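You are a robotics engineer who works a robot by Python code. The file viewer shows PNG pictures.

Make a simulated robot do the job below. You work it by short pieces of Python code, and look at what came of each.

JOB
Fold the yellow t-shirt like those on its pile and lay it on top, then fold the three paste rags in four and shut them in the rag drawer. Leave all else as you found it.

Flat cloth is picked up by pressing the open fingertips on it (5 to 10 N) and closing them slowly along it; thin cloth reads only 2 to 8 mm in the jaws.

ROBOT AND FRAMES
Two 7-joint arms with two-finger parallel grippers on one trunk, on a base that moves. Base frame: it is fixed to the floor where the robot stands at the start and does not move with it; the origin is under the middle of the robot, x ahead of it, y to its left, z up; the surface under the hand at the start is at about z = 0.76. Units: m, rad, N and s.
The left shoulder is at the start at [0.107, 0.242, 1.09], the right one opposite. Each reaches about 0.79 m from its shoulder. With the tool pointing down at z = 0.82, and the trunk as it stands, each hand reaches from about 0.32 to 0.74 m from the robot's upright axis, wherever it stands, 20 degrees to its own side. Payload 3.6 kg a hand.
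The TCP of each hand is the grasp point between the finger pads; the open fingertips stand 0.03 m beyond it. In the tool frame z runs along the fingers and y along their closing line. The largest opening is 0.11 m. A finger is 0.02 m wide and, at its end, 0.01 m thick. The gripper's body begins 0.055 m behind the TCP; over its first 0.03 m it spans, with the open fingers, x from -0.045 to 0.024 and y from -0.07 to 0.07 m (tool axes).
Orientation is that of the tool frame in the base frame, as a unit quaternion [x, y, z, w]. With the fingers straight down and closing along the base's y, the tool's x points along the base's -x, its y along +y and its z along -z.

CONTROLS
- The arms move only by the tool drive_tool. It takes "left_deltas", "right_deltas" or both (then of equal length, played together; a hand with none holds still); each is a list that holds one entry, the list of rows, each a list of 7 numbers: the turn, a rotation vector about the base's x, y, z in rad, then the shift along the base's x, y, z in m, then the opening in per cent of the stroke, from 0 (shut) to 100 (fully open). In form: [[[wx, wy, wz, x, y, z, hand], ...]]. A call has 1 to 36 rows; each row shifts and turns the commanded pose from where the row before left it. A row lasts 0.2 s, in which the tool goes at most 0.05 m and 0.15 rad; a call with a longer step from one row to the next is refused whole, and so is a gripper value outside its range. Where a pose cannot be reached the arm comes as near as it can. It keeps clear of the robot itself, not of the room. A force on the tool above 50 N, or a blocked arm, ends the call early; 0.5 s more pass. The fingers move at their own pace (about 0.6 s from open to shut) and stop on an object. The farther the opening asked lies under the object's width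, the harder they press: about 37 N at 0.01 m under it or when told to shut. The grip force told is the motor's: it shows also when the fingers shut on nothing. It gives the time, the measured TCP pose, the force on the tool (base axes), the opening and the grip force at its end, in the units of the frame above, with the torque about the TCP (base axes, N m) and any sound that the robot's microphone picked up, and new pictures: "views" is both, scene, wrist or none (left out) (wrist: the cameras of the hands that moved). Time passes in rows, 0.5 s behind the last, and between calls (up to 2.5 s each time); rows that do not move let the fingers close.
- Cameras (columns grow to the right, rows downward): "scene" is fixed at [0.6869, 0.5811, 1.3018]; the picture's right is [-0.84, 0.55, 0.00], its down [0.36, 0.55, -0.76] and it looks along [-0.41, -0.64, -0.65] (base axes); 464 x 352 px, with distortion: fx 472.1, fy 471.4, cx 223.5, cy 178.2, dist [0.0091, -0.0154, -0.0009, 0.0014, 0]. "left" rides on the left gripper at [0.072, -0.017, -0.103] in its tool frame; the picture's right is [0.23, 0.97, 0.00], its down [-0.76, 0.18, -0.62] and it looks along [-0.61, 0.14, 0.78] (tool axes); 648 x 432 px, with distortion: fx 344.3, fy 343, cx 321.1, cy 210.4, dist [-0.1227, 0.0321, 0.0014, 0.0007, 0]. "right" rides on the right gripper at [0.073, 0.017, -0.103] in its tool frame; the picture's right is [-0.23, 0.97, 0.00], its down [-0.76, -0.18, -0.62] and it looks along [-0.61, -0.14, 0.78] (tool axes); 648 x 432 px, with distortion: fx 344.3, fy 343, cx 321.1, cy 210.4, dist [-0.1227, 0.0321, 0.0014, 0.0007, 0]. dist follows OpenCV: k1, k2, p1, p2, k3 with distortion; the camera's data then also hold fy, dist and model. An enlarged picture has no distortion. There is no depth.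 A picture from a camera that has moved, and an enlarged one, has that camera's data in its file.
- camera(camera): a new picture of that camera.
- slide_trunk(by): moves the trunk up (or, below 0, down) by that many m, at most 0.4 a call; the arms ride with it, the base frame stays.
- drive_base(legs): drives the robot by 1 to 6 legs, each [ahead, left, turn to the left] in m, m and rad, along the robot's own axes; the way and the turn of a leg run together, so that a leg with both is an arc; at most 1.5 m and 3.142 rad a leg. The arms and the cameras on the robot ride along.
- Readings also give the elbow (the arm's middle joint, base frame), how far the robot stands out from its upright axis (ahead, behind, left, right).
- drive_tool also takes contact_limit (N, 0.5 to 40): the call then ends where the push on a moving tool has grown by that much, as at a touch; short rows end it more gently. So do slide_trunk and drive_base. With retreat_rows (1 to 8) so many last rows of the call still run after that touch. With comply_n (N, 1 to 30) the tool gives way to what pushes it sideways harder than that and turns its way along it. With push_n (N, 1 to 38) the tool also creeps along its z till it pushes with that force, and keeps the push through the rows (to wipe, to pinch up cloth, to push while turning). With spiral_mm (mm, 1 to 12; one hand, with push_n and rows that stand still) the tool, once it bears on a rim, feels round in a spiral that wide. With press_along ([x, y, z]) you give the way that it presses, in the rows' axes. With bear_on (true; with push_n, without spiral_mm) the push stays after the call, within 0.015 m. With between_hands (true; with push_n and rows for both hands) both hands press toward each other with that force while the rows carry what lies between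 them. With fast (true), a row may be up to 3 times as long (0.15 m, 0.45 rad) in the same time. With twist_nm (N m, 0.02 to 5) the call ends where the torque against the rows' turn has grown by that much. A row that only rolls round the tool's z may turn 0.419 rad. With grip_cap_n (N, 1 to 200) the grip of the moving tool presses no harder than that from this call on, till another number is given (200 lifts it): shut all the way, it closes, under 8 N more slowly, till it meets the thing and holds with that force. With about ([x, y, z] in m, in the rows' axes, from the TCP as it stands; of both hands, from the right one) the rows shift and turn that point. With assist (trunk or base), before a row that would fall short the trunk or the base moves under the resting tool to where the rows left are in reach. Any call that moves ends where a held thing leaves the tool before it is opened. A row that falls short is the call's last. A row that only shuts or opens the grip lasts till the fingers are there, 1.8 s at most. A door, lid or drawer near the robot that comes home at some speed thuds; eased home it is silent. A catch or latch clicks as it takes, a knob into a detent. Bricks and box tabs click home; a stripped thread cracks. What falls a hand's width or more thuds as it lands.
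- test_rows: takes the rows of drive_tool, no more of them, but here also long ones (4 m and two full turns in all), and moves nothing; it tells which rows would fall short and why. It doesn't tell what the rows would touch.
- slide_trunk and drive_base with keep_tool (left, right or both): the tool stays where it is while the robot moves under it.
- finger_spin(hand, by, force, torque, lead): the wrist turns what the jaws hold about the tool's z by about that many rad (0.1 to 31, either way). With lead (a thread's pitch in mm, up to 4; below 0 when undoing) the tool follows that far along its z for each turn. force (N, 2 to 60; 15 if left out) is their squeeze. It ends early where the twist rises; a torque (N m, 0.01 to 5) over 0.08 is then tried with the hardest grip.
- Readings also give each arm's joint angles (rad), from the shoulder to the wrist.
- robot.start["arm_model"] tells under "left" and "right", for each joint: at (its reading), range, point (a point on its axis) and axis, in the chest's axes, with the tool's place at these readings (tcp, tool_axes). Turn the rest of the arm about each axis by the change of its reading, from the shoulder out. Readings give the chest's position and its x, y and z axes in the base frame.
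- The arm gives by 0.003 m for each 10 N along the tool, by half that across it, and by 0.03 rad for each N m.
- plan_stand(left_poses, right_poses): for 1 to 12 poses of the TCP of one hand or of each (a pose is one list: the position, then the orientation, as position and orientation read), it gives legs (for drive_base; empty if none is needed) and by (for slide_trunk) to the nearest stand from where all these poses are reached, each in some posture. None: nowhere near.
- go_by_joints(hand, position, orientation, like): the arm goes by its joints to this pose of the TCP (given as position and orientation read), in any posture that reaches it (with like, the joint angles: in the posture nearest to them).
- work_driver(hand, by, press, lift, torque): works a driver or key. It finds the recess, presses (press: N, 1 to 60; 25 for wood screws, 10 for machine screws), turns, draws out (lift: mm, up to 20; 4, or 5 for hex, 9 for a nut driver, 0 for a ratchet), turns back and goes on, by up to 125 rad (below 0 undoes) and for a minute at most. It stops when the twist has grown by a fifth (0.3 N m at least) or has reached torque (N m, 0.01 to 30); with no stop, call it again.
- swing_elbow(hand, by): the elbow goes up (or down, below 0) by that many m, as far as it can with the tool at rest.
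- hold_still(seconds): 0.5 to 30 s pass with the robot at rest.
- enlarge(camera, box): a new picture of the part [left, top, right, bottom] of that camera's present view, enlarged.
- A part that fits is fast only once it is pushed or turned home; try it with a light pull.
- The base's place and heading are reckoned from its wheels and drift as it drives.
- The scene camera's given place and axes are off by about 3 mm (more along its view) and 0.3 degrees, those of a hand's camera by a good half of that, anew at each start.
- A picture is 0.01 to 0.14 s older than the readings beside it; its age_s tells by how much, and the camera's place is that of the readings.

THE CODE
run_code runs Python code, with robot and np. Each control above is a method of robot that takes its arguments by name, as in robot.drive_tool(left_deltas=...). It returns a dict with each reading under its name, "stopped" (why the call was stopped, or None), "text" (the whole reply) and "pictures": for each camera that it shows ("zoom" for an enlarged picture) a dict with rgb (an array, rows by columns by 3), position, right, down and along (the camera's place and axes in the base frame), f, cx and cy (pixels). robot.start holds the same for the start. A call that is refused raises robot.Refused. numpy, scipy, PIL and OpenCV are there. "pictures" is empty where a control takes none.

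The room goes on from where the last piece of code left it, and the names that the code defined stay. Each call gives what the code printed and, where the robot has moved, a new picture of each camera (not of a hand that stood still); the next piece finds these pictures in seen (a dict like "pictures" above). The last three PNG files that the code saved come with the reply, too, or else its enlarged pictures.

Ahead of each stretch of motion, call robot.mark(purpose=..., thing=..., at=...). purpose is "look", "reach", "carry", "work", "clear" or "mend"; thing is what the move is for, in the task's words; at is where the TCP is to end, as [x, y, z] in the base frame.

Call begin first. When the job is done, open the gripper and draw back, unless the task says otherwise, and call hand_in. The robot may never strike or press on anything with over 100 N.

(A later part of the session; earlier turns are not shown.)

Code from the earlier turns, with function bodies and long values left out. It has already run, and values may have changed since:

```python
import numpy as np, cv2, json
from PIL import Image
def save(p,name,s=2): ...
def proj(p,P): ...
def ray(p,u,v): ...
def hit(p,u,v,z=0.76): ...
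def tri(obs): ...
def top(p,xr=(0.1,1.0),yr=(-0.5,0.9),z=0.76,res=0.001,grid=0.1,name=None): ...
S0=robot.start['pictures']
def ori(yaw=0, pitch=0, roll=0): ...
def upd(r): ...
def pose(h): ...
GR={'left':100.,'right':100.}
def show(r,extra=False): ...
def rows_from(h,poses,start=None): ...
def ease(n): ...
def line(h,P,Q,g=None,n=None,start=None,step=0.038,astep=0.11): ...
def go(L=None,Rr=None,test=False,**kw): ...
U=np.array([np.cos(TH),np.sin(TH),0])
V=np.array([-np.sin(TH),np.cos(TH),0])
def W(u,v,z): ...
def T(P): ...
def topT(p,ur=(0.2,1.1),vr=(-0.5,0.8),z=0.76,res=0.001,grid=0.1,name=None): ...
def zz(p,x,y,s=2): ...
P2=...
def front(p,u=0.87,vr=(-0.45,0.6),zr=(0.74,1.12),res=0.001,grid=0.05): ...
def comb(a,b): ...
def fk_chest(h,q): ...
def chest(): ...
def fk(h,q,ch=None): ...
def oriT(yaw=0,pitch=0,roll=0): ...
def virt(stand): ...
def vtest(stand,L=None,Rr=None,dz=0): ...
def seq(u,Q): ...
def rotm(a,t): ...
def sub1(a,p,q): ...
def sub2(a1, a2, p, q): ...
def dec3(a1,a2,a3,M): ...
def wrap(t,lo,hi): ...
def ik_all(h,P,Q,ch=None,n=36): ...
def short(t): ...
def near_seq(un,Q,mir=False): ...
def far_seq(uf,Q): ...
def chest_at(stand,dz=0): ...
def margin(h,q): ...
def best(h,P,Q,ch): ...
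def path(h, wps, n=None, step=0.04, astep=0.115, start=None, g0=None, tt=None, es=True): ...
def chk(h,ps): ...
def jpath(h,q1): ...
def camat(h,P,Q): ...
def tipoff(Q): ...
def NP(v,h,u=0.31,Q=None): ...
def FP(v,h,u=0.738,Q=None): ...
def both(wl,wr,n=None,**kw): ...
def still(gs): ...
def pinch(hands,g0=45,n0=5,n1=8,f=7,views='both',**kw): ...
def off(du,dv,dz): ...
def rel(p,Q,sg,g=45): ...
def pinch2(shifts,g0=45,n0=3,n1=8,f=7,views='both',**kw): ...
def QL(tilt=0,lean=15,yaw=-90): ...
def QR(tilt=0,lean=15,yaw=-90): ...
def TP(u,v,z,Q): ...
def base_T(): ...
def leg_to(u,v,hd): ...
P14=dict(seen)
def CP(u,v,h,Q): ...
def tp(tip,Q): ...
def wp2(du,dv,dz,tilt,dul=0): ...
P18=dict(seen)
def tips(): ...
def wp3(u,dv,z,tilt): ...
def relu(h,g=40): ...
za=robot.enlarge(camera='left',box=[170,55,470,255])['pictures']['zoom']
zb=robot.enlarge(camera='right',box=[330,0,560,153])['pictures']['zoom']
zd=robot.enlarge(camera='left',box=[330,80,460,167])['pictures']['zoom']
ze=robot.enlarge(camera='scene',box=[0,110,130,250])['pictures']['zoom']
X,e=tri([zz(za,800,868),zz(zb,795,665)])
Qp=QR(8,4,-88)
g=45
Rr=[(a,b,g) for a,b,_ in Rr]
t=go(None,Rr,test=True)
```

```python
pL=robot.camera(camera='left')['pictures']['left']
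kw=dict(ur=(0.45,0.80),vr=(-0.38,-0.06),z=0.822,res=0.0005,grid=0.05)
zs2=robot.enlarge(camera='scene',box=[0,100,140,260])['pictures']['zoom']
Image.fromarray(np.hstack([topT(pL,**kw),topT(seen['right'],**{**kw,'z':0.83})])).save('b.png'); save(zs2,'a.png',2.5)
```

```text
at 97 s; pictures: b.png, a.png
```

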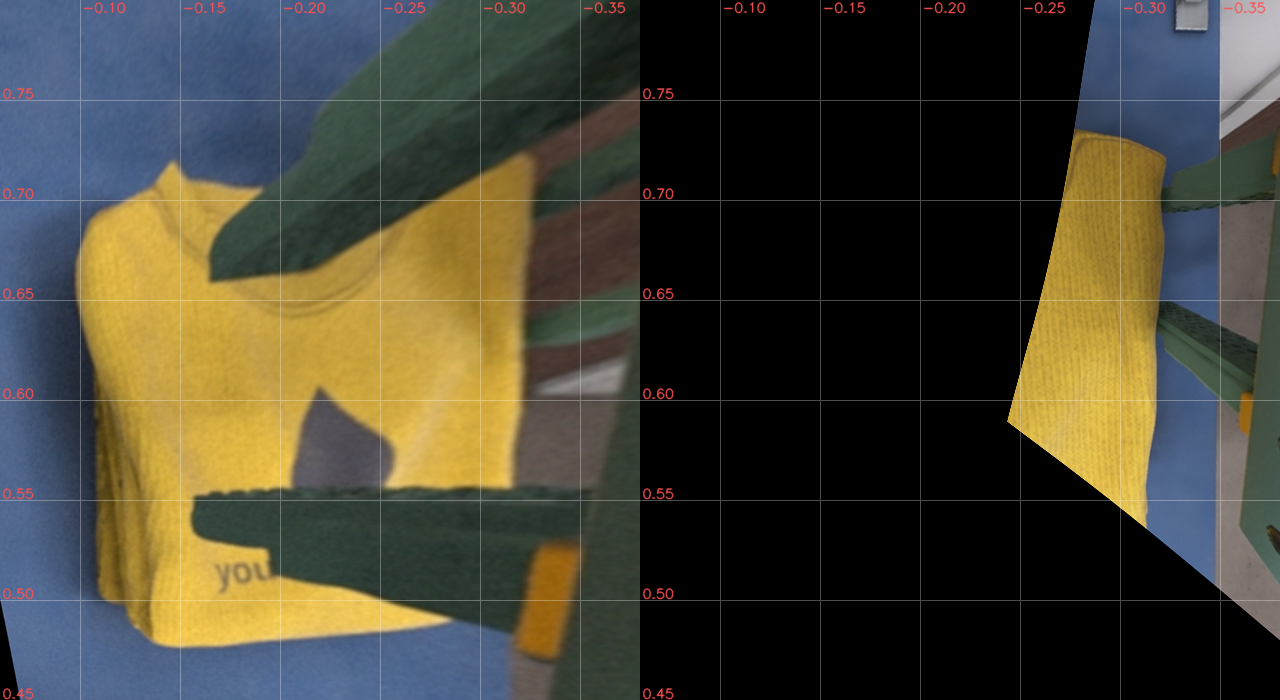

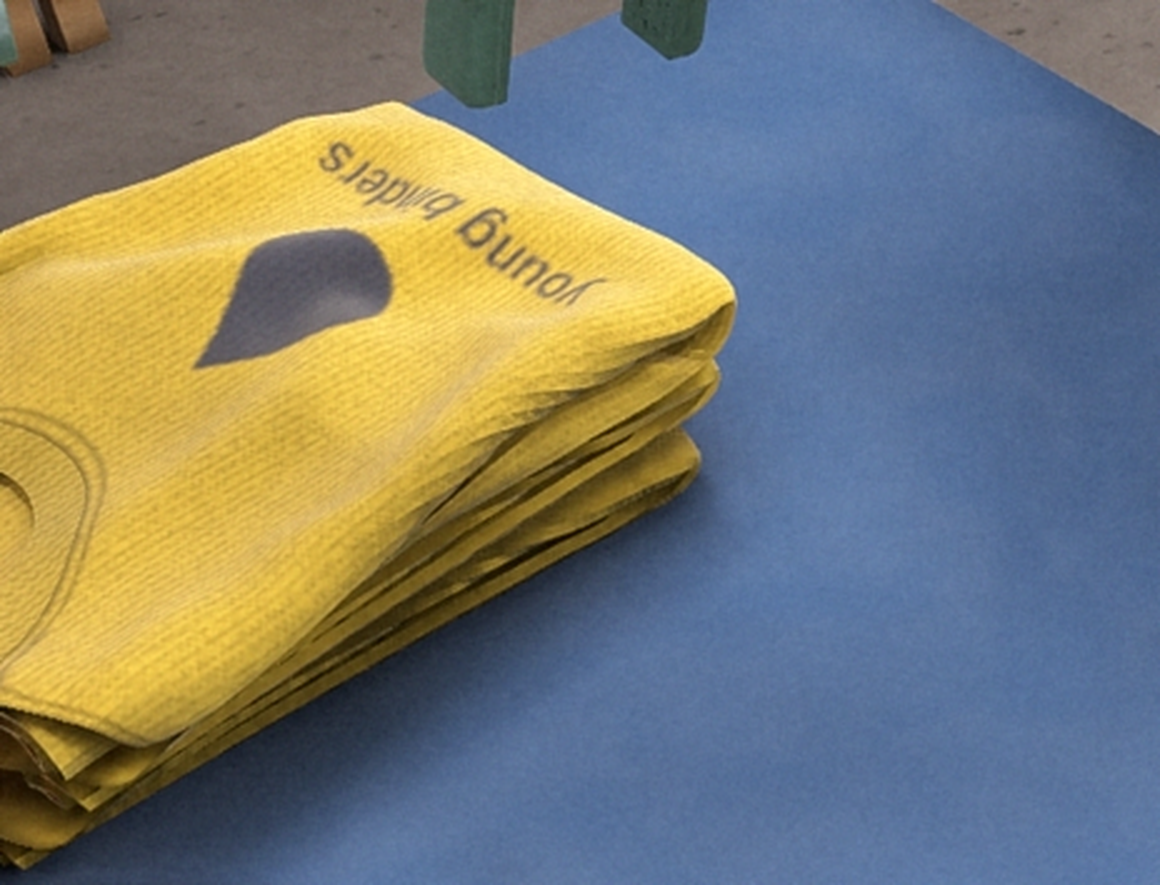

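```python
Qq=QL(8,4,-86)
L=path('left',[(TP(0.645,-0.065,0.86,Qq),Qq,45),(TP(0.655,-0.07,0.793,Qq),Qq,45)])
print(chk('left',L))
robot.mark(purpose='mend',thing='yellow t-shirt and its pile, square the edges',at=TP(0.655,-0.12,0.793,Qq).tolist())
Rr=[(a,b,45) for a,b,_ in line('right',TP(0.672,-0.338,0.811,Qp),Qp,45,n=len(L))]
r=go(L,Rr)
L=[(a,b,45) for a,b,_ in line('left',TP(0.655,-0.120,0.793,Qq),Qq,45,n=8)]
r=go(L,None,views='both',contact_limit=4)
zs2=robot.enlarge(camera='scene',box=[0,100,140,260])['pictures']['zoom']; save(zs2,'a.png',2.5)
z=robot.camera(camera='right')['pictures']['right']; save(z,'b.png',1.3)
```

```text
(6, np.float64(0.042), np.float64(0.031))
t=98.4 stop=None
 left p=[0.651, 0.0682, 0.8227] q=[0.6, 0.796, 0.033, 0.069] F=[0.3, 0.5, 0.1] open=0.0495 g=0.1 j=[1.41, 0.35, -1.03, 1.07, 1.63, -1.9, -0.31]
 right p=[0.7246, -0.194, 0.8399] q=[0.613, 0.786, 0.08, 0.017] F=[-0.1, 0.7, 0.0] open=0.0493 g=0.0 j=[1.74, 0.14, -1.66, 0.78, -2.03, 1.53, -1.41]
 base=[0.0273, -0.2395, 0.195] chest=[0.1141, -0.2218, 1.0945] trunk=[-0.208, 0.556]
 | left joints allow a turn about the tool's z of: [2.618, -3.316]
 | right joints allow a turn about the tool's z of: [4.538, -1.571]
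t=101.2 stop=stopped in row 8 (left hand): the force on the tool changed by as much as was asked; the commanded pose now lies on the row's line, as far along as the tool got
 left p=[0.6611, 0.0221, 0.8232] q=[0.597, 0.799, 0.033, 0.069] F=[0.3, 0.8, -0.1] open=0.0495 g=0.0 j=[1.43, 0.24, -1.05, 1.01, 1.6, -1.89, -0.25]
 right p=[0.7245, -0.1944, 0.84] q=[0.614, 0.786, 0.079, 0.016] F=[0.1, -0.2, 0.9] open=0.0493 g=0.1 j=[1.74, 0.14, -1.66, 0.78, -2.03, 1.53, -1.41]
 base=[0.0274, -0.2396, 0.194] chest=[0.114, -0.2219, 1.0945] trunk=[-0.208, 0.555]
 | left joints allow a turn about the tool's z of: [2.618, -3.142]
 | stopped in row 8 (left hand): the force on the tool changed by as much as was asked; the commanded pose now lies on the row's line, as far along as the tool got
at 101 s; pictures: scene, right, left, a.png, b.png
```

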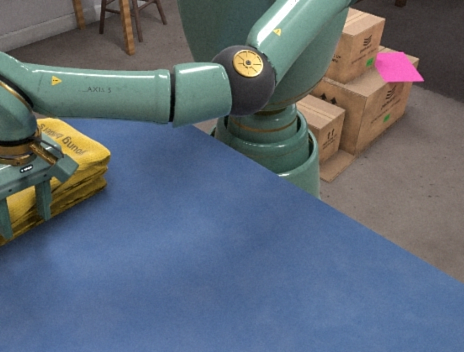

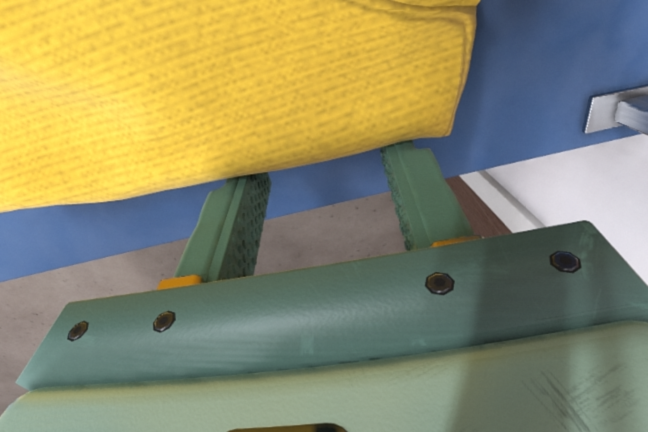

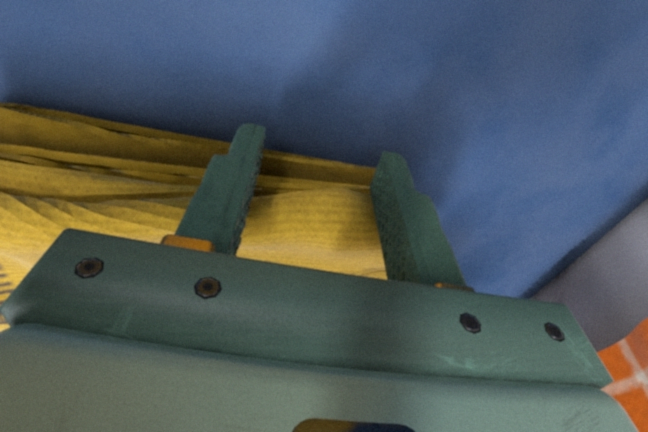

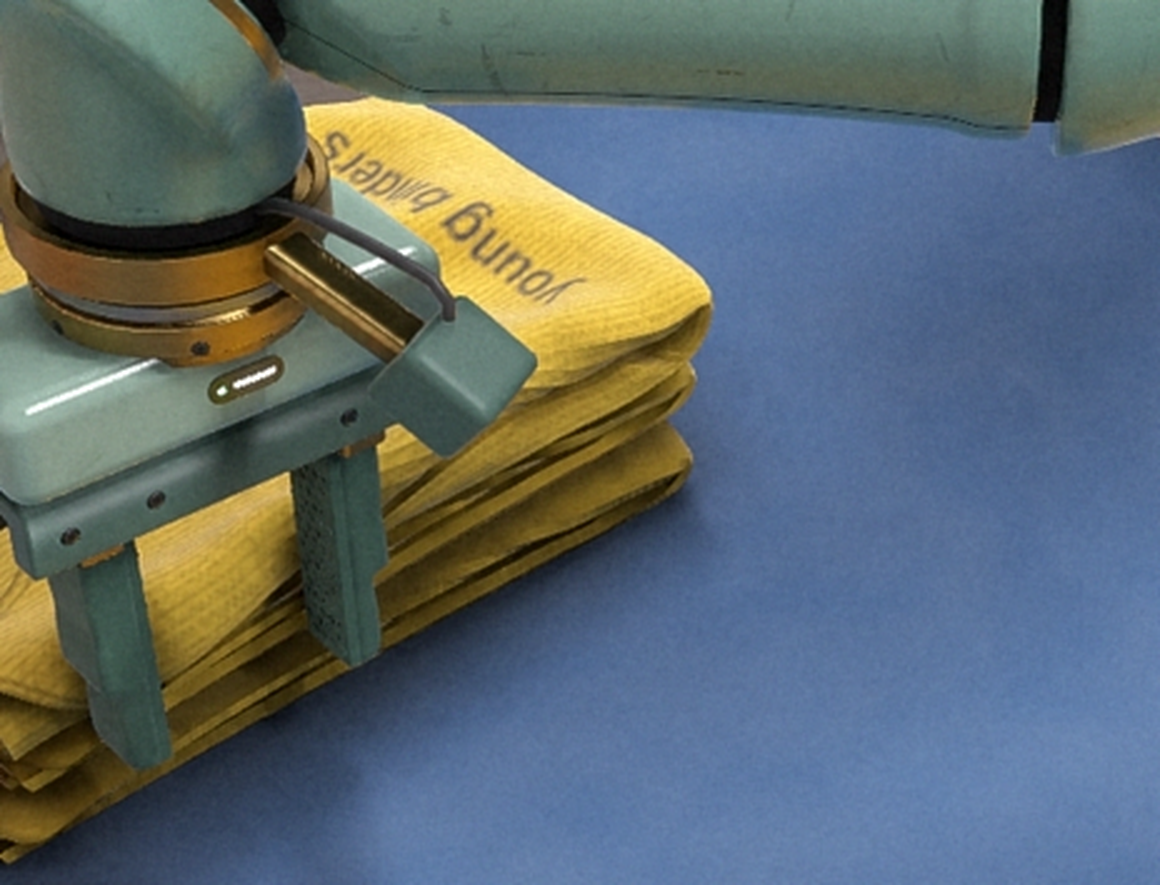

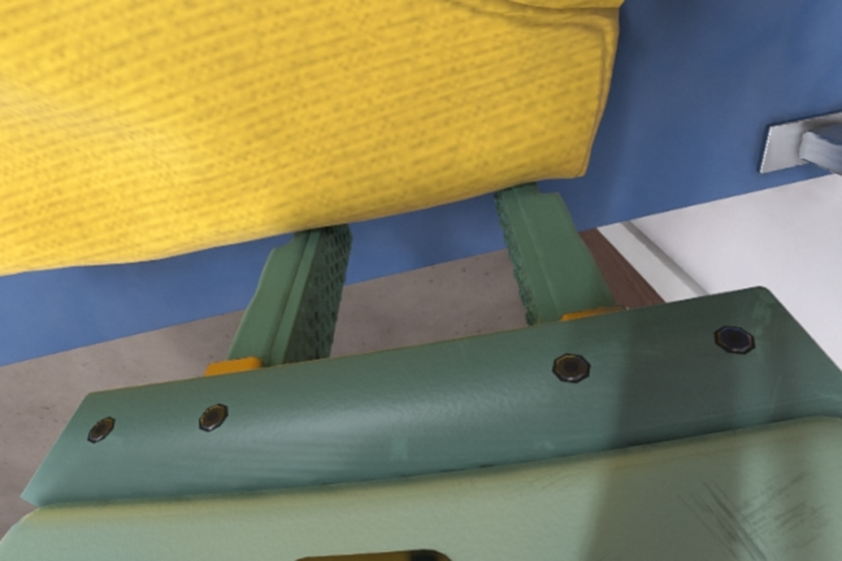

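```python
pl,ql_=pose('left');pr,qr_=pose('right')
L=path('left',[(pl+off(0,0.02,0.003),ql_,45),(pl+off(-0.01,0.03,0.07),ql_,45),(W(0.62,-0.07,1.0),QL(10,0,-88),100)],n=9)
Rr=path('right',[(pr+off(0,-0.02,0.003),qr_,45),(pr+off(-0.01,-0.025,0.07),qr_,45),(W(0.63,-0.33,1.02),QR(12,12,-88),100)],n=9)
print(chk('left',L),chk('right',Rr))
robot.mark(purpose='clear',thing='yellow t-shirt on its pile',at=Rr[-1][0].tolist())
r=go(L,Rr,views='both'); P21=r['pictures']
za=robot.enlarge(camera='left',box=[130,60,460,280])['pictures']['zoom']
kw=dict(ur=(0.45,0.80),vr=(-0.38,-0.08),z=0.822,res=0.0005,grid=0.05)
zs2=robot.enlarge(camera='scene',box=[0,100,140,260])['pictures']['zoom']
Image.fromarray(np.hstack([topT(za,**kw),topT(P21['right'],**{**kw,'z':0.83})])).save('b.png'); save(zs2,'a.png',2.5); save(za,'c.png',1.8)
```

```text
(9, np.float64(0.032), np.float64(0.022)) (9, np.float64(0.032), np.float64(0.037))
t=103.5 stop=None
 left p=[0.6212, 0.0614, 0.9998] q=[0.613, 0.786, 0.068, 0.054] F=[0.4, 0.8, 0.0] open=0.1096 g=0.0 j=[1.74, 0.43, -1.1, 1.29, 2.11, -2.34, 0.1]
 right p=[0.6851, -0.191, 1.0202] q=[0.617, 0.773, 0.145, -0.018] F=[-0.2, 0.7, 0.4] open=0.1100 g=0.1 j=[2.03, 0.33, -1.56, 1.16, -1.94, 1.72, -1.28]
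 base=[0.0273, -0.2395, 0.195] chest=[0.1142, -0.2218, 1.0945] trunk=[-0.208, 0.555]
 | left joints allow a turn about the tool's z of: [3.316, -3.142]
 | right joints allow a turn about the tool's z of: [4.538, -1.745]
at 103 s; pictures: scene, right, left, b.png, a.png, c.png
```

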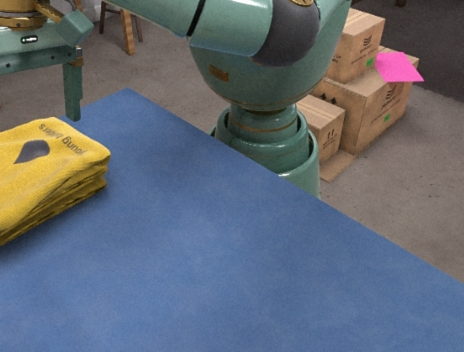

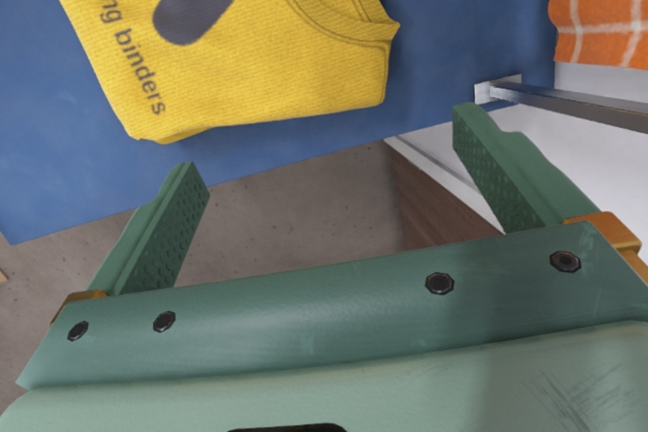

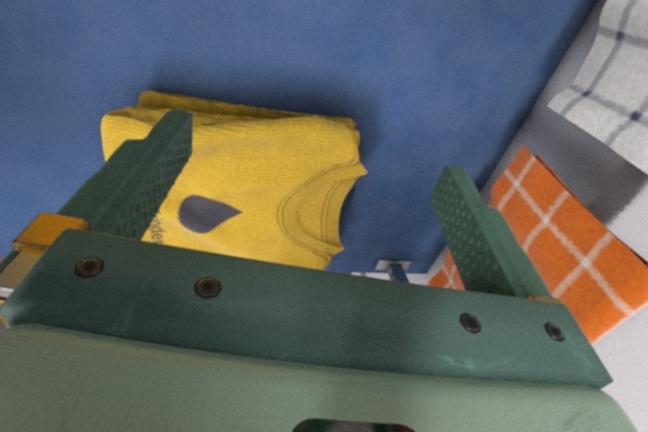

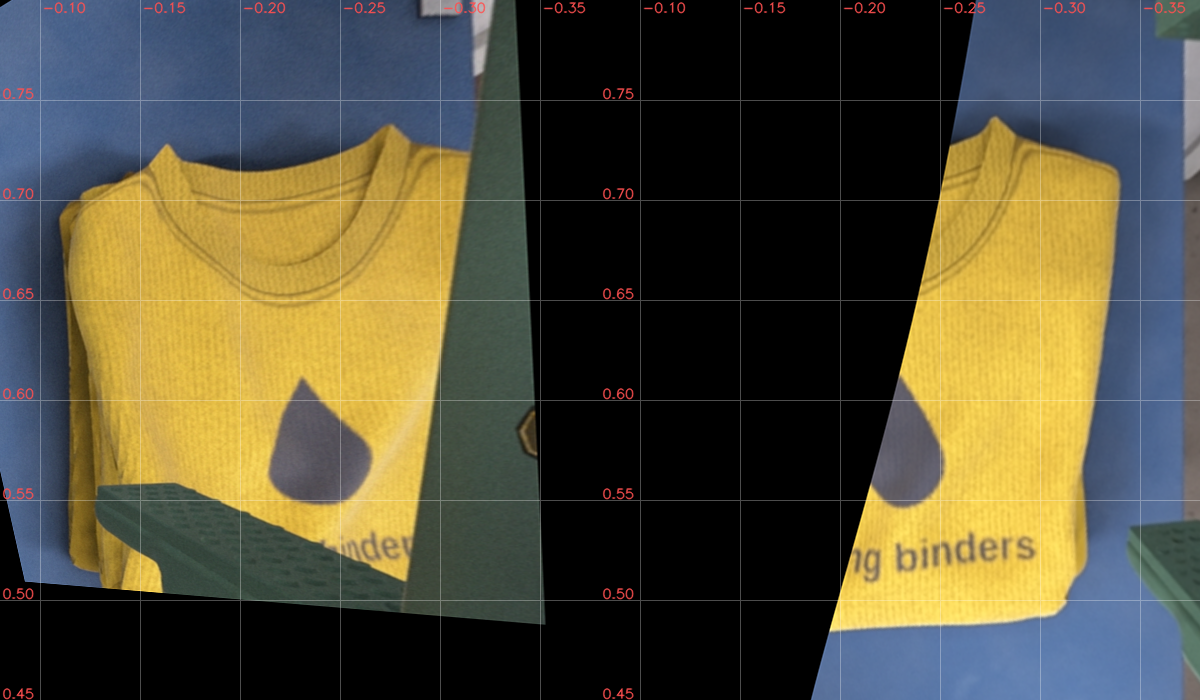

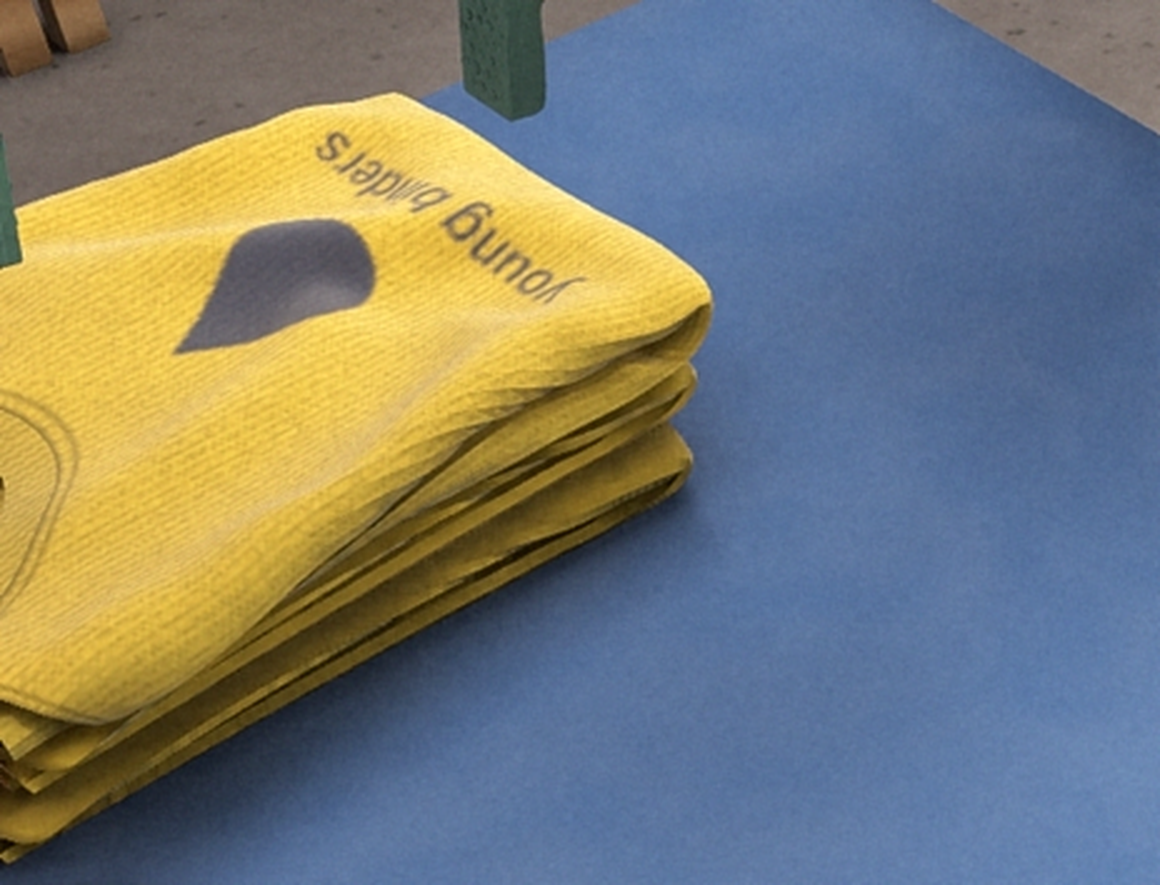

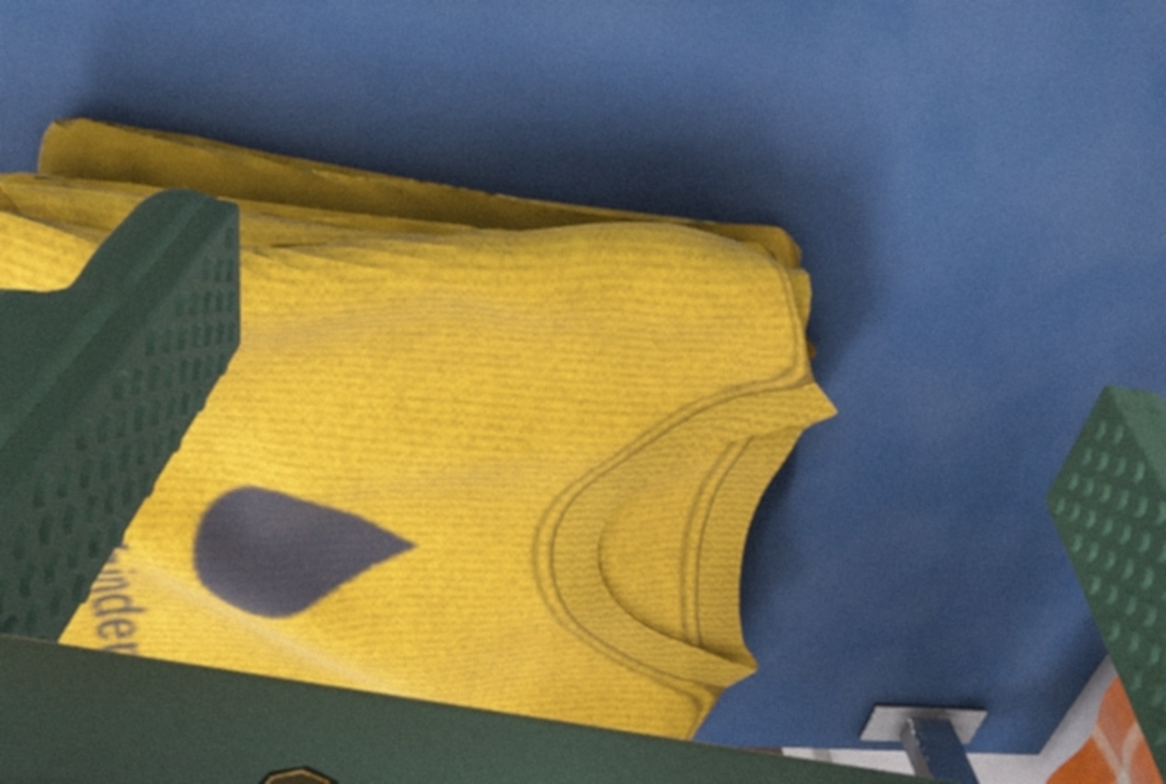

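```python
for n,obs in [('orange R end on rail',[(P18['right'],497,112),(P2['right'],235,197)]),('orange L end',[(P18['left'],562,18),(P2['left'],79,75)])]:
    X,e=tri(obs);print(n,T(X),e)
X,e=tri([(S0['right'],214,19),(P14['left'],68,108)]);print('handle R post',T(X),e)
def RQ(h,tilt,lean=5,yaw=-90): return QL(tilt,lean,yaw) if h=='left' else QR(tilt,lean,yaw)
for u0 in(0.0,0.03):
  for tl in(45,55,65):
    st=(u0,-0.215,0)
    seqs={h:[(TP(u,v,z+dz,RQ(h,t_)),RQ(h,t_),30) for u,z,t_ in[(0.81,1.04,tl),(0.872,1.0,tl),(0.76,1.16,tl),(0.58,0.94,10),(0.385,0.772,0)]] for h,v,dz in(('left',-0.11,0),('right',-0.32,0.009))}
    print(u0,tl,short(vtest(st,seqs['left'],seqs['right'])))
```

```text
orange R end on rail [ 0.8777 -0.3471  1.0118] [array([-0.1,  0.3]), array([0.1, 0. ])]
orange L end [ 0.873  -0.0976  1.0075] [array([-4.9, -1.3]), array([0.7, 1.9])]
handle R post [ 0.2602 -0.2086  0.6614] [array([-2.8, -8.2]), array([4.6, 6.6])]
0.0 45 left hand : row 2 (row 2: the arm is stretched; short by 0.028 m and 0.0 rad / right hand : row 2 (row 2: the arm is stretched; short by 0.027 m and 0.0 rad
0.0 55 OK
0.0 65 OK
0.03 45 OK
0.03 55 OK
0.03 65 OK
at 103 s; pictures: scene
```

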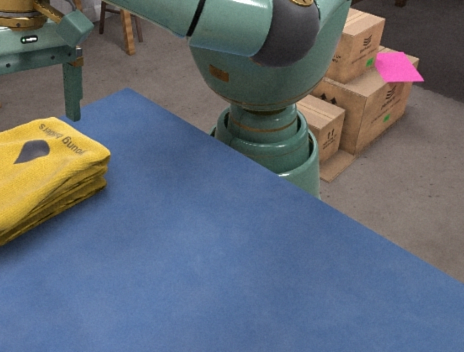

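```python
TL=52
zt=np.array([np.sin(np.radians(TL)),0,-np.cos(np.radians(TL))])
def railpose(h,u,v,z,d):
    Q=RQ(h,TL); return (W(u,v,z)+d*Q.apply([0,0,1])-0.03*Q.apply([0,0,1]),Q)
robot.mark(purpose='reach',thing='orange paste rag on the rail',at=railpose('right',0.875,-0.322,1.013,0.012)[0].tolist())
r=upd(robot.drive_base(legs=[leg_to(0.022,-0.222,0)])); show(r); print(base_T())
L,Rr=both([(*railpose('left',0.875,-0.117,1.006,-0.04),32)],[(*railpose('right',0.875,-0.324,1.013,-0.04),32)])
print(chk('left',L),chk('right',Rr))
t=go(L,Rr,test=True)
if 'every row is in reach' in t['text']:
    r=go(L,Rr,views='both'); P22=r['pictures']
```

```text
t=105.4 stop=None
 left p=[0.6561, 0.0969, 0.9994] q=[0.607, 0.789, 0.073, 0.053] F=[0.3, 0.4, 0.0] open=0.1096 g=0.0 j=[1.74, 0.43, -1.11, 1.3, 2.1, -2.34, 0.11]
 right p=[0.7246, -0.1545, 1.0201] q=[0.611, 0.778, 0.145, -0.02] F=[0.0, 0.9, 0.4] open=0.1100 g=0.0 j=[2.03, 0.33, -1.56, 1.16, -1.94, 1.72, -1.28]
 base=[0.0674, -0.2091, 0.215] chest=[0.1537, -0.1933, 1.0944] trunk=[-0.208, 0.555]
[ 0.0225    -0.2185     0.3185926]
(7, np.float64(0.032), np.float64(0.13)) (7, np.float64(0.027), np.float64(0.128))
every row is in reach
t=107.9 stop=None
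 left p=[0.8258, 0.0603, 1.0484] q=[0.55, 0.712, 0.314, 0.304] F=[2.0, 2.2, 0.5] open=0.0356 g=0.0 j=[1.72, 0.15, -1.01, 0.94, 1.04, -1.39, -0.45]
 right p=[0.8699, -0.1505, 1.0556] q=[0.579, 0.686, 0.365, 0.246] F=[1.0, 1.0, 0.5] open=0.0352 g=0.0 j=[1.98, 0.24, -1.6, 0.96, -2.39, 1.15, -0.95]
 base=[0.0673, -0.2092, 0.215] chest=[0.1538, -0.1933, 1.0944] trunk=[-0.208, 0.555]
 | left joints allow a turn about the tool's z of: [2.618, -4.014]
 | right joints allow a turn about the tool's z of: [4.189, -2.269]
at 108 s; pictures: scene, right, left
```

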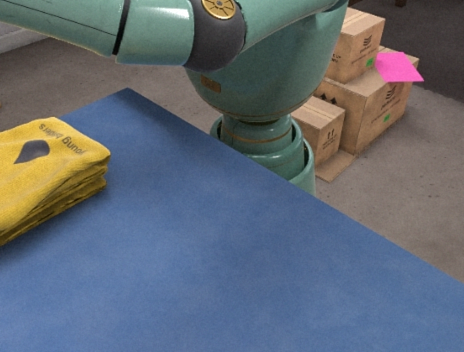

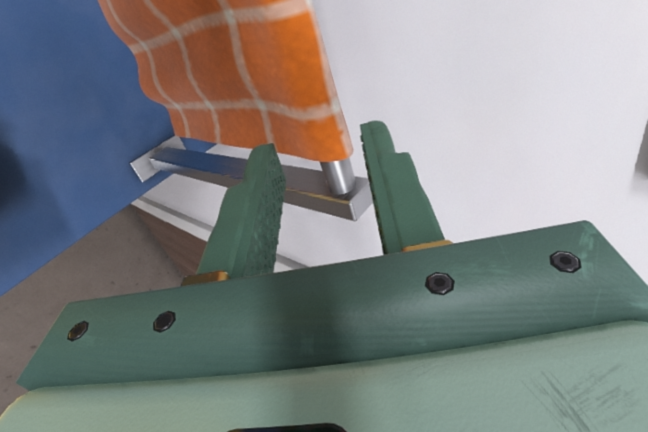

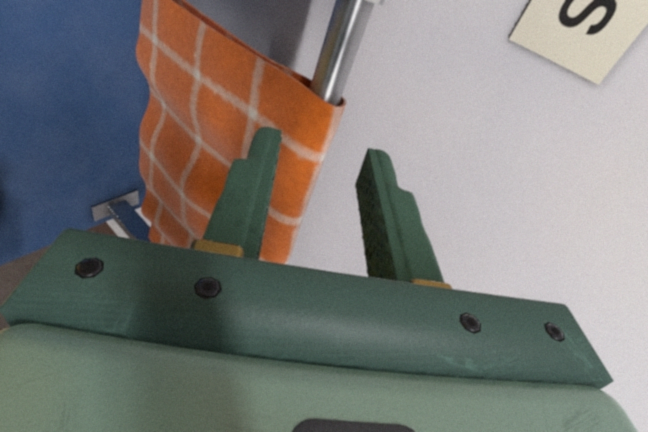

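```python
zl=robot.enlarge(camera='left',box=[230,0,460,153])['pictures']['zoom']; save(zl,'a.png',2)
zr=robot.enlarge(camera='right',box=[220,90,430,230])['pictures']['zoom']; save(zr,'b.png',2)
```

```text
at 108 s; pictures: a.png, b.png
```

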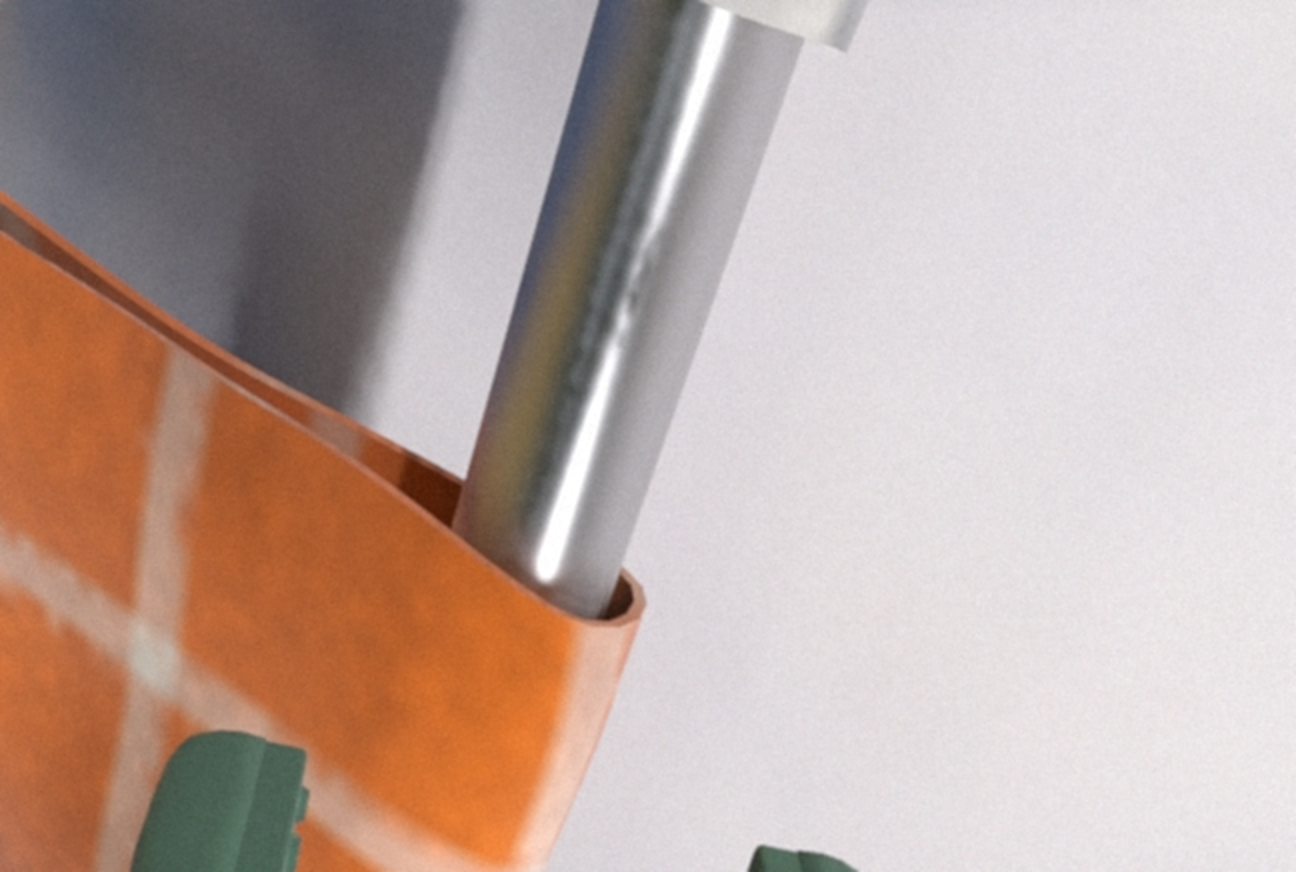

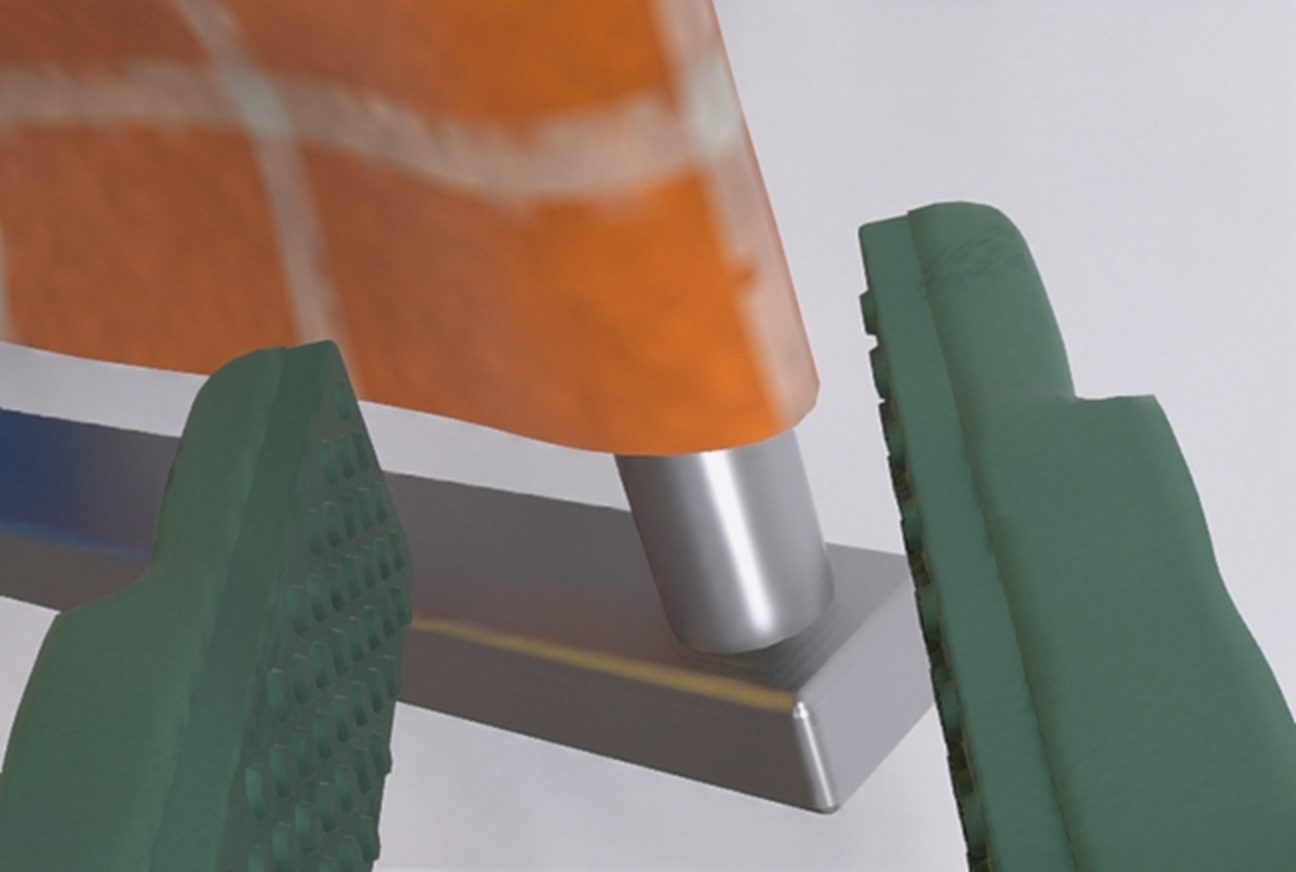

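```python
def ang(p,u,v):
    d=ray(p,u,v); return np.arctan2(d[2],d@U)
def railfit(p,lo,hi,dia):
    a=np.mean([ang(*zz(p,*x)) for x in lo]); b=np.mean([ang(*zz(p,*x)) for x in hi])
    D=dia/2/np.sin(abs(b-a)/2); m=(a+b)/2; o=T(p['position'])
    return np.array([o[0]+D*np.cos(m),o[2]+D*np.sin(m)]),D,np.degrees([ang(*zz(p,*x)) for x in lo+hi]).round(2)
for dia in(0.012,0.014,0.016):
    print(dia,railfit(zl,[(598,0),(453,525)],[(804,40),(622,568)],dia),railfit(zr,[(614,455),(672,635)],[(794,432),(833,585)],dia))
# fingers in the tool frame, as the cameras see them
for h,z,pts in(('left',zl,[(305,748),(758,846)]),('right',zr,[(332,340),(860,227)])):
    p,q=pose(h)
    for x in pts:
        d=q.inv().apply(ray(*zz(z,*x))); o=q.inv().apply(z['position']-p); t=(0.01-o[0])/d[0]; print(h,np.round(o+t*d,4))
def hitu(p,x,y,u):
    d=ray(p,x,y);o=p['position']; return T(o+d*(u-o@U)/(d@U))
print(hitu(*zz(zl,640,605),0.875),hitu(*zz(zr,815,395),0.875))
```

```text
0.012 (array([0.83372471, 1.02849507]), np.float64(0.12263623241276801), array([-34.52, -34.34, -28.91, -28.73])) (array([0.83834088, 1.04831208]), np.float64(0.1267340248804554), array([-47.57, -47.69, -42.13, -42.28]))
0.014 (array([0.85112883, 1.01777758]), np.float64(0.14307560448156267), array([-34.52, -34.34, -28.91, -28.73])) (array([0.85329769, 1.03339743]), np.float64(0.14785636236053132), array([-47.57, -47.69, -42.13, -42.28]))
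0.016 (array([0.86853295, 1.00706009]), np.float64(0.16351497655035735), array([-34.52, -34.34, -28.91, -28.73])) (array([0.8682545 , 1.01848277]), np.float64(0.16897869984060723), array([-47.57, -47.69, -42.13, -42.28]))
left [ 0.01   -0.0184  0.027 ]
left [0.01   0.0186 0.0268]
right [ 0.01   -0.0189  0.0291]
right [0.01   0.0187 0.0288]
[ 0.875  -0.1009  1.0161] [ 0.875  -0.3451  1.0271]
at 108 s; pictures: none, as the robot has not moved
```

```python
RAIL={'left':(0.8685,1.007),'right':(0.8683,1.0185)}
def rp(h,v,d,du=0,dz=0): return railpose(h,RAIL[h][0]+du,v,RAIL[h][1]+dz,d)
vl,vr=-0.118,-0.320
L,Rr=both([(*rp('left',vl,-0.018),36),(*rp('left',vl,0.012),36)],[(*rp('right',vr,-0.018),36),(*rp('right',vr,0.012),36)],n=5)
r=go(L,Rr,contact_limit=5)
if r['stopped'] is None:
    r=upd(robot.drive_tool(left_deltas=still([0,0]),right_deltas=still([0,0]),grip_cap_n=10,views='wrist')); GR['left']=GR['right']=0.; show(r)
```

```text
t=110.2 stop=None
 left p=[0.8591, 0.0629, 1.0184] q=[0.551, 0.708, 0.317, 0.309] F=[2.0, 2.2, 0.5] open=0.0396 g=0.1 j=[1.74, 0.03, -1.03, 0.61, 0.98, -1.14, -0.65]
 right p=[0.9025, -0.1362, 1.0299] q=[0.58, 0.686, 0.365, 0.246] F=[0.5, 1.4, 0.3] open=0.0381 g=0.1 j=[1.91, 0.06, -1.55, 0.59, -2.3, 1.01, -1.1]
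 base=[0.0673, -0.2092, 0.215] chest=[0.1537, -0.1934, 1.0944] trunk=[-0.208, 0.555]
 | left joints allow a turn about the tool's z of: [2.443, -3.84]
 | right joints allow a turn about the tool's z of: [4.189, -1.92]
t=112.5 stop=None
 left p=[0.8593, 0.0638, 1.0186] q=[0.553, 0.707, 0.317, 0.307] F=[3.0, 4.0, 3.0] open=0.0194 g=9.7 j=[1.74, 0.02, -1.02, 0.59, 0.98, -1.13, -0.66]
 right p=[0.9026, -0.1359, 1.0301] q=[0.579, 0.688, 0.363, 0.245] F=[-0.2, 0.5, 1.1] open=0.0200 g=8.0 j=[1.91, 0.06, -1.54, 0.57, -2.29, 1.02, -1.13]
 base=[0.0673, -0.2092, 0.215] chest=[0.1535, -0.1933, 1.0945] trunk=[-0.208, 0.555]
 | left joints allow a turn about the tool's z of: [2.443, -3.84]
 | right joints allow a turn about the tool's z of: [4.189, -1.92]
at 113 s; pictures: scene, right, left
```

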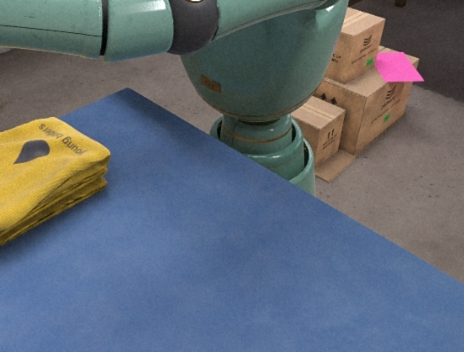

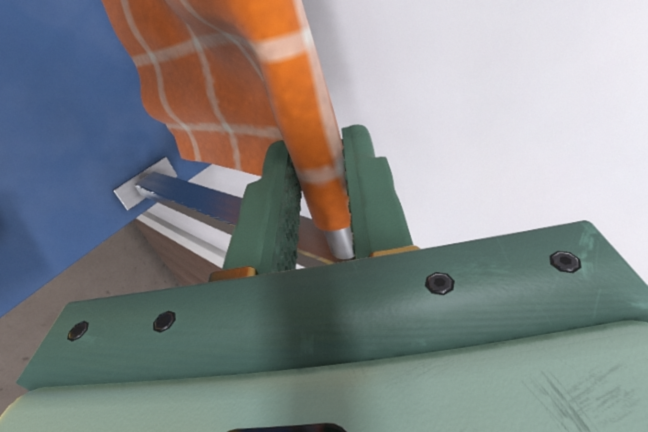

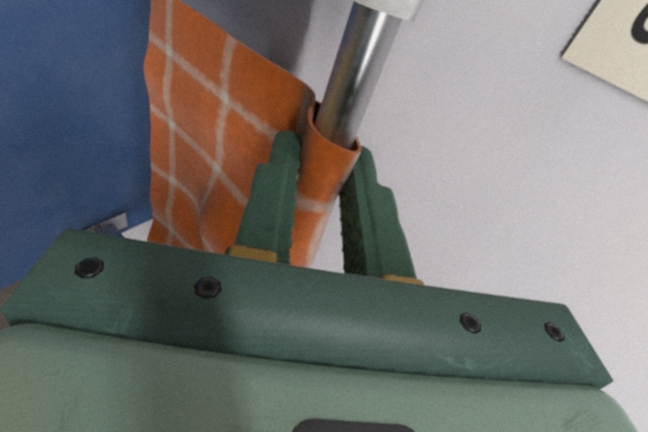

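```python
def back(h,d,n):
    p,q=pose(h); z=q.apply([0,0,1]); z=z-V*(z@V); z/=np.linalg.norm(z)
    return [(p-z*d*k/n,q,0.) for k in range(1,n+1)]
robot.mark(purpose='carry',thing='orange paste rag off the rail',at=W(0.39,-0.03,0.80).tolist())
r=go(back('left',0.028,10),back('right',0.028,10),views='wrist')
```

```text
t=115.1 stop=None
 left p=[0.8373, 0.0583, 1.0347] q=[0.55, 0.708, 0.318, 0.307] F=[2.1, 2.4, 0.4] open=0.0026 g=12.9 j=[1.71, 0.12, -1.01, 0.86, 0.99, -1.31, -0.5]
 right p=[0.8806, -0.1409, 1.0465] q=[0.58, 0.686, 0.365, 0.244] F=[0.5, 1.3, 1.0] open=0.0031 g=13.9 j=[1.96, 0.18, -1.59, 0.84, -2.36, 1.1, -0.98]
 base=[0.0673, -0.2092, 0.215] chest=[0.1539, -0.1933, 1.0944] trunk=[-0.208, 0.555]
 | left joints allow a turn about the tool's z of: [2.618, -4.014]
 | right joints allow a turn about the tool's z of: [4.189, -2.094]
at 115 s; pictures: scene, right, left
```

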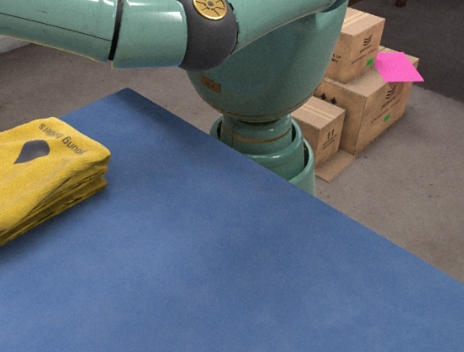

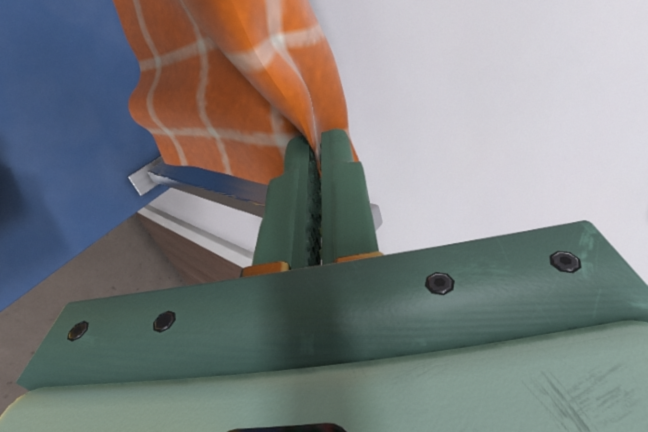

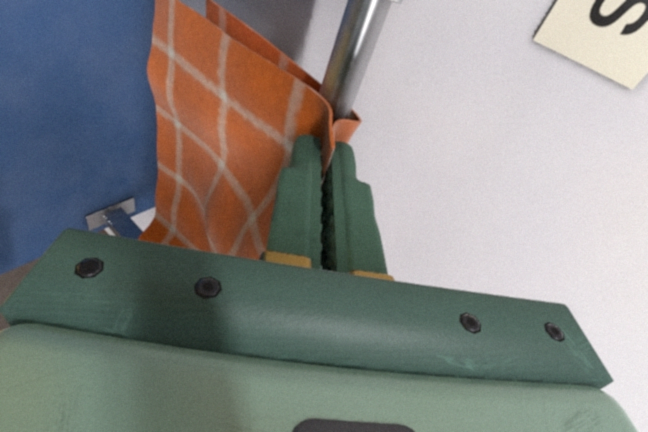

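```python
def carry(ws,lean=5,yaw=-90,t0=None,**kw):
    # ws: (u, dv, z, tilt) for the left fingertips; the right keeps its offset
    a,b=t0 or tips(); wl=[];wr=[]
    for u,dv,z,tl in ws:
        d=off(u-a@U,dv,z-a[2]); qa,qb=QL(tl,lean,yaw),QR(tl,lean,yaw)
        wl.append((tp(a+d,qa),qa,0));wr.append((tp(b+d,qb),qb,0))
    return both(wl,wr,**kw)
print([T(x) for x in tips()])
L,Rr=carry([(0.825,0,1.09,56),(0.76,0,1.14,52),(0.68,0,1.10,38),(0.60,0,1.01,15)],n=17)
print(chk('left',L),chk('right',Rr))
t=go(L,Rr,test=True)
if 'every row is in reach' in t['text']:
    r=go(L,Rr,grip_cap_n=200)
    if r['stopped'] is None:
        r=upd(robot.drive_base(legs=[leg_to(0.022,0.072,0)])); show(r); print(base_T(),[T(x) for x in tips()])
```

```text
[array([ 0.8549, -0.1186,  1.0164]), array([ 0.8557, -0.3192,  1.0281])]
(17, np.float64(0.029), np.float64(0.081)) (17, np.float64(0.029), np.float64(0.081))
every row is in reach
t=120.5 stop=None
 left p=[0.6029, 0.0094, 1.0395] q=[0.618, 0.774, 0.073, 0.117] F=[0.7, 0.8, -0.1] open=0.0026 g=12.3 j=[1.81, 0.44, -1.13, 1.64, 2.22, -2.29, 0.4]
 right p=[0.6463, -0.1921, 1.0516] q=[0.628, 0.766, 0.128, 0.048] F=[0.5, 0.7, 0.1] open=0.0031 g=13.9 j=[2.18, 0.5, -1.61, 1.63, -2.01, 1.82, -0.99]
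 base=[0.0673, -0.2092, 0.215] chest=[0.1536, -0.1934, 1.0944] trunk=[-0.208, 0.555]
 | left joints allow a turn about the tool's z of: [3.665, -3.491]
 | right joints allow a turn about the tool's z of: [4.363, -2.094]
t=123.2 stop=None
 left p=[0.5429, 0.2923, 1.0389] q=[0.621, 0.772, 0.073, 0.117] F=[0.7, 0.9, -0.1] open=0.0026 g=12.8 j=[1.81, 0.45, -1.13, 1.65, 2.22, -2.29, 0.4]
 right p=[0.5848, 0.0903, 1.0515] q=[0.63, 0.764, 0.128, 0.049] F=[0.1, 0.7, 0.1] open=0.0031 g=14.3 j=[2.18, 0.5, -1.61, 1.63, -2.02, 1.82, -0.99]
 base=[0.0069, 0.0732, 0.206] chest=[0.0921, 0.0921, 1.0944] trunk=[-0.208, 0.555]
[ 0.022       0.0702     -0.19706942] [array([0.5996, 0.1704, 1.01  ]), array([ 0.5986, -0.0308,  1.0226])]
at 123 s; pictures: scene, right, left
```

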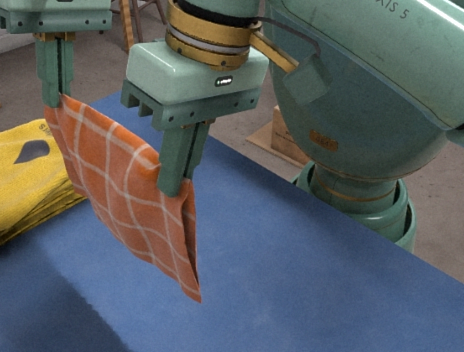

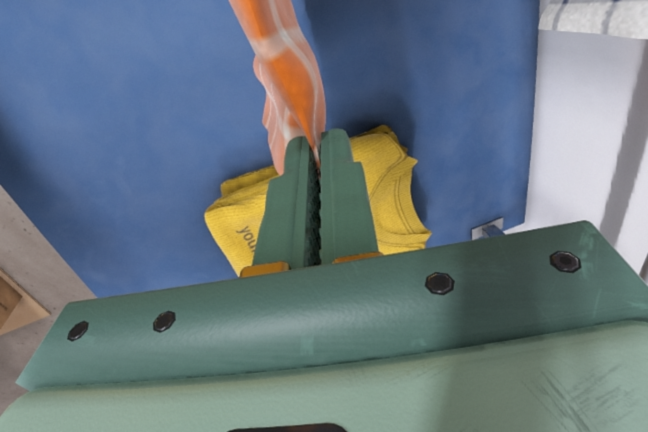

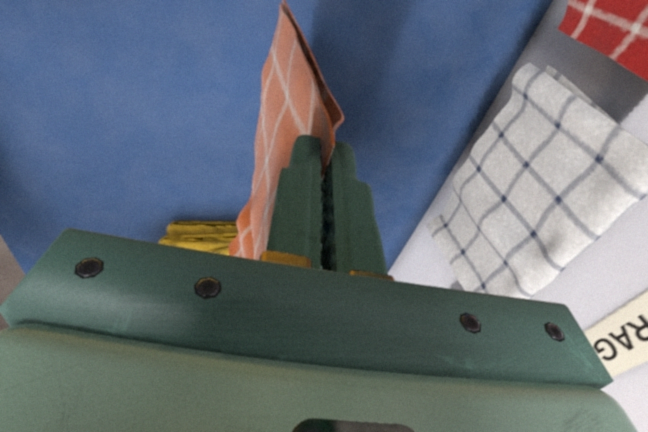

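```python
L,Rr=carry([(0.588,0,0.935,12),(0.43,0,0.795,6),(0.40,0,0.768,5)],n=13)
print(chk('left',L),chk('right',Rr))
def relu2(last,g=36):
    p,Q,_=last
    return [(p+off(-0.003,0,0),Q,g*0.3),(p+off(-0.008,0,0.001),Q,g*0.6),(p+off(-0.014,0,0.004),Q,g*0.9),(p+off(-0.02,0,0.016),Q,g),(p+off(-0.022,0,0.04),Q,g)]
t=go(L+relu2(L[-1]),Rr+relu2(Rr[-1]),test=True)
if 'every row is in reach' in t['text']:
    r=go(L,Rr,views='scene')
```

```text
(13, np.float64(0.034), np.float64(0.017)) (13, np.float64(0.034), np.float64(0.017))
every row is in reach
t=126.5 stop=None
 left p=[0.3524, 0.2519, 0.7997] q=[0.625, 0.778, 0.008, 0.065] F=[2.0, 1.2, 6.9] open=0.0033 g=14.8 j=[1.21, 0.64, -1.34, 2.31, 1.72, -2.08, 0.7]
 right p=[0.3942, 0.0494, 0.8105] q=[0.63, 0.774, 0.063, -0.005] F=[0.0, 0.1, 0.2] open=0.0031 g=13.5 j=[1.7, 0.64, -1.81, 2.33, -2.43, 1.6, -0.3]
 base=[0.0069, 0.0731, 0.206] chest=[0.0919, 0.092, 1.0942] trunk=[-0.208, 0.555]
 | left joints allow a turn about the tool's z of: [3.84, -2.269]
 | right joints allow a turn about the tool's z of: [3.665, -3.316]
at 126 s; pictures: scene, right, left
```

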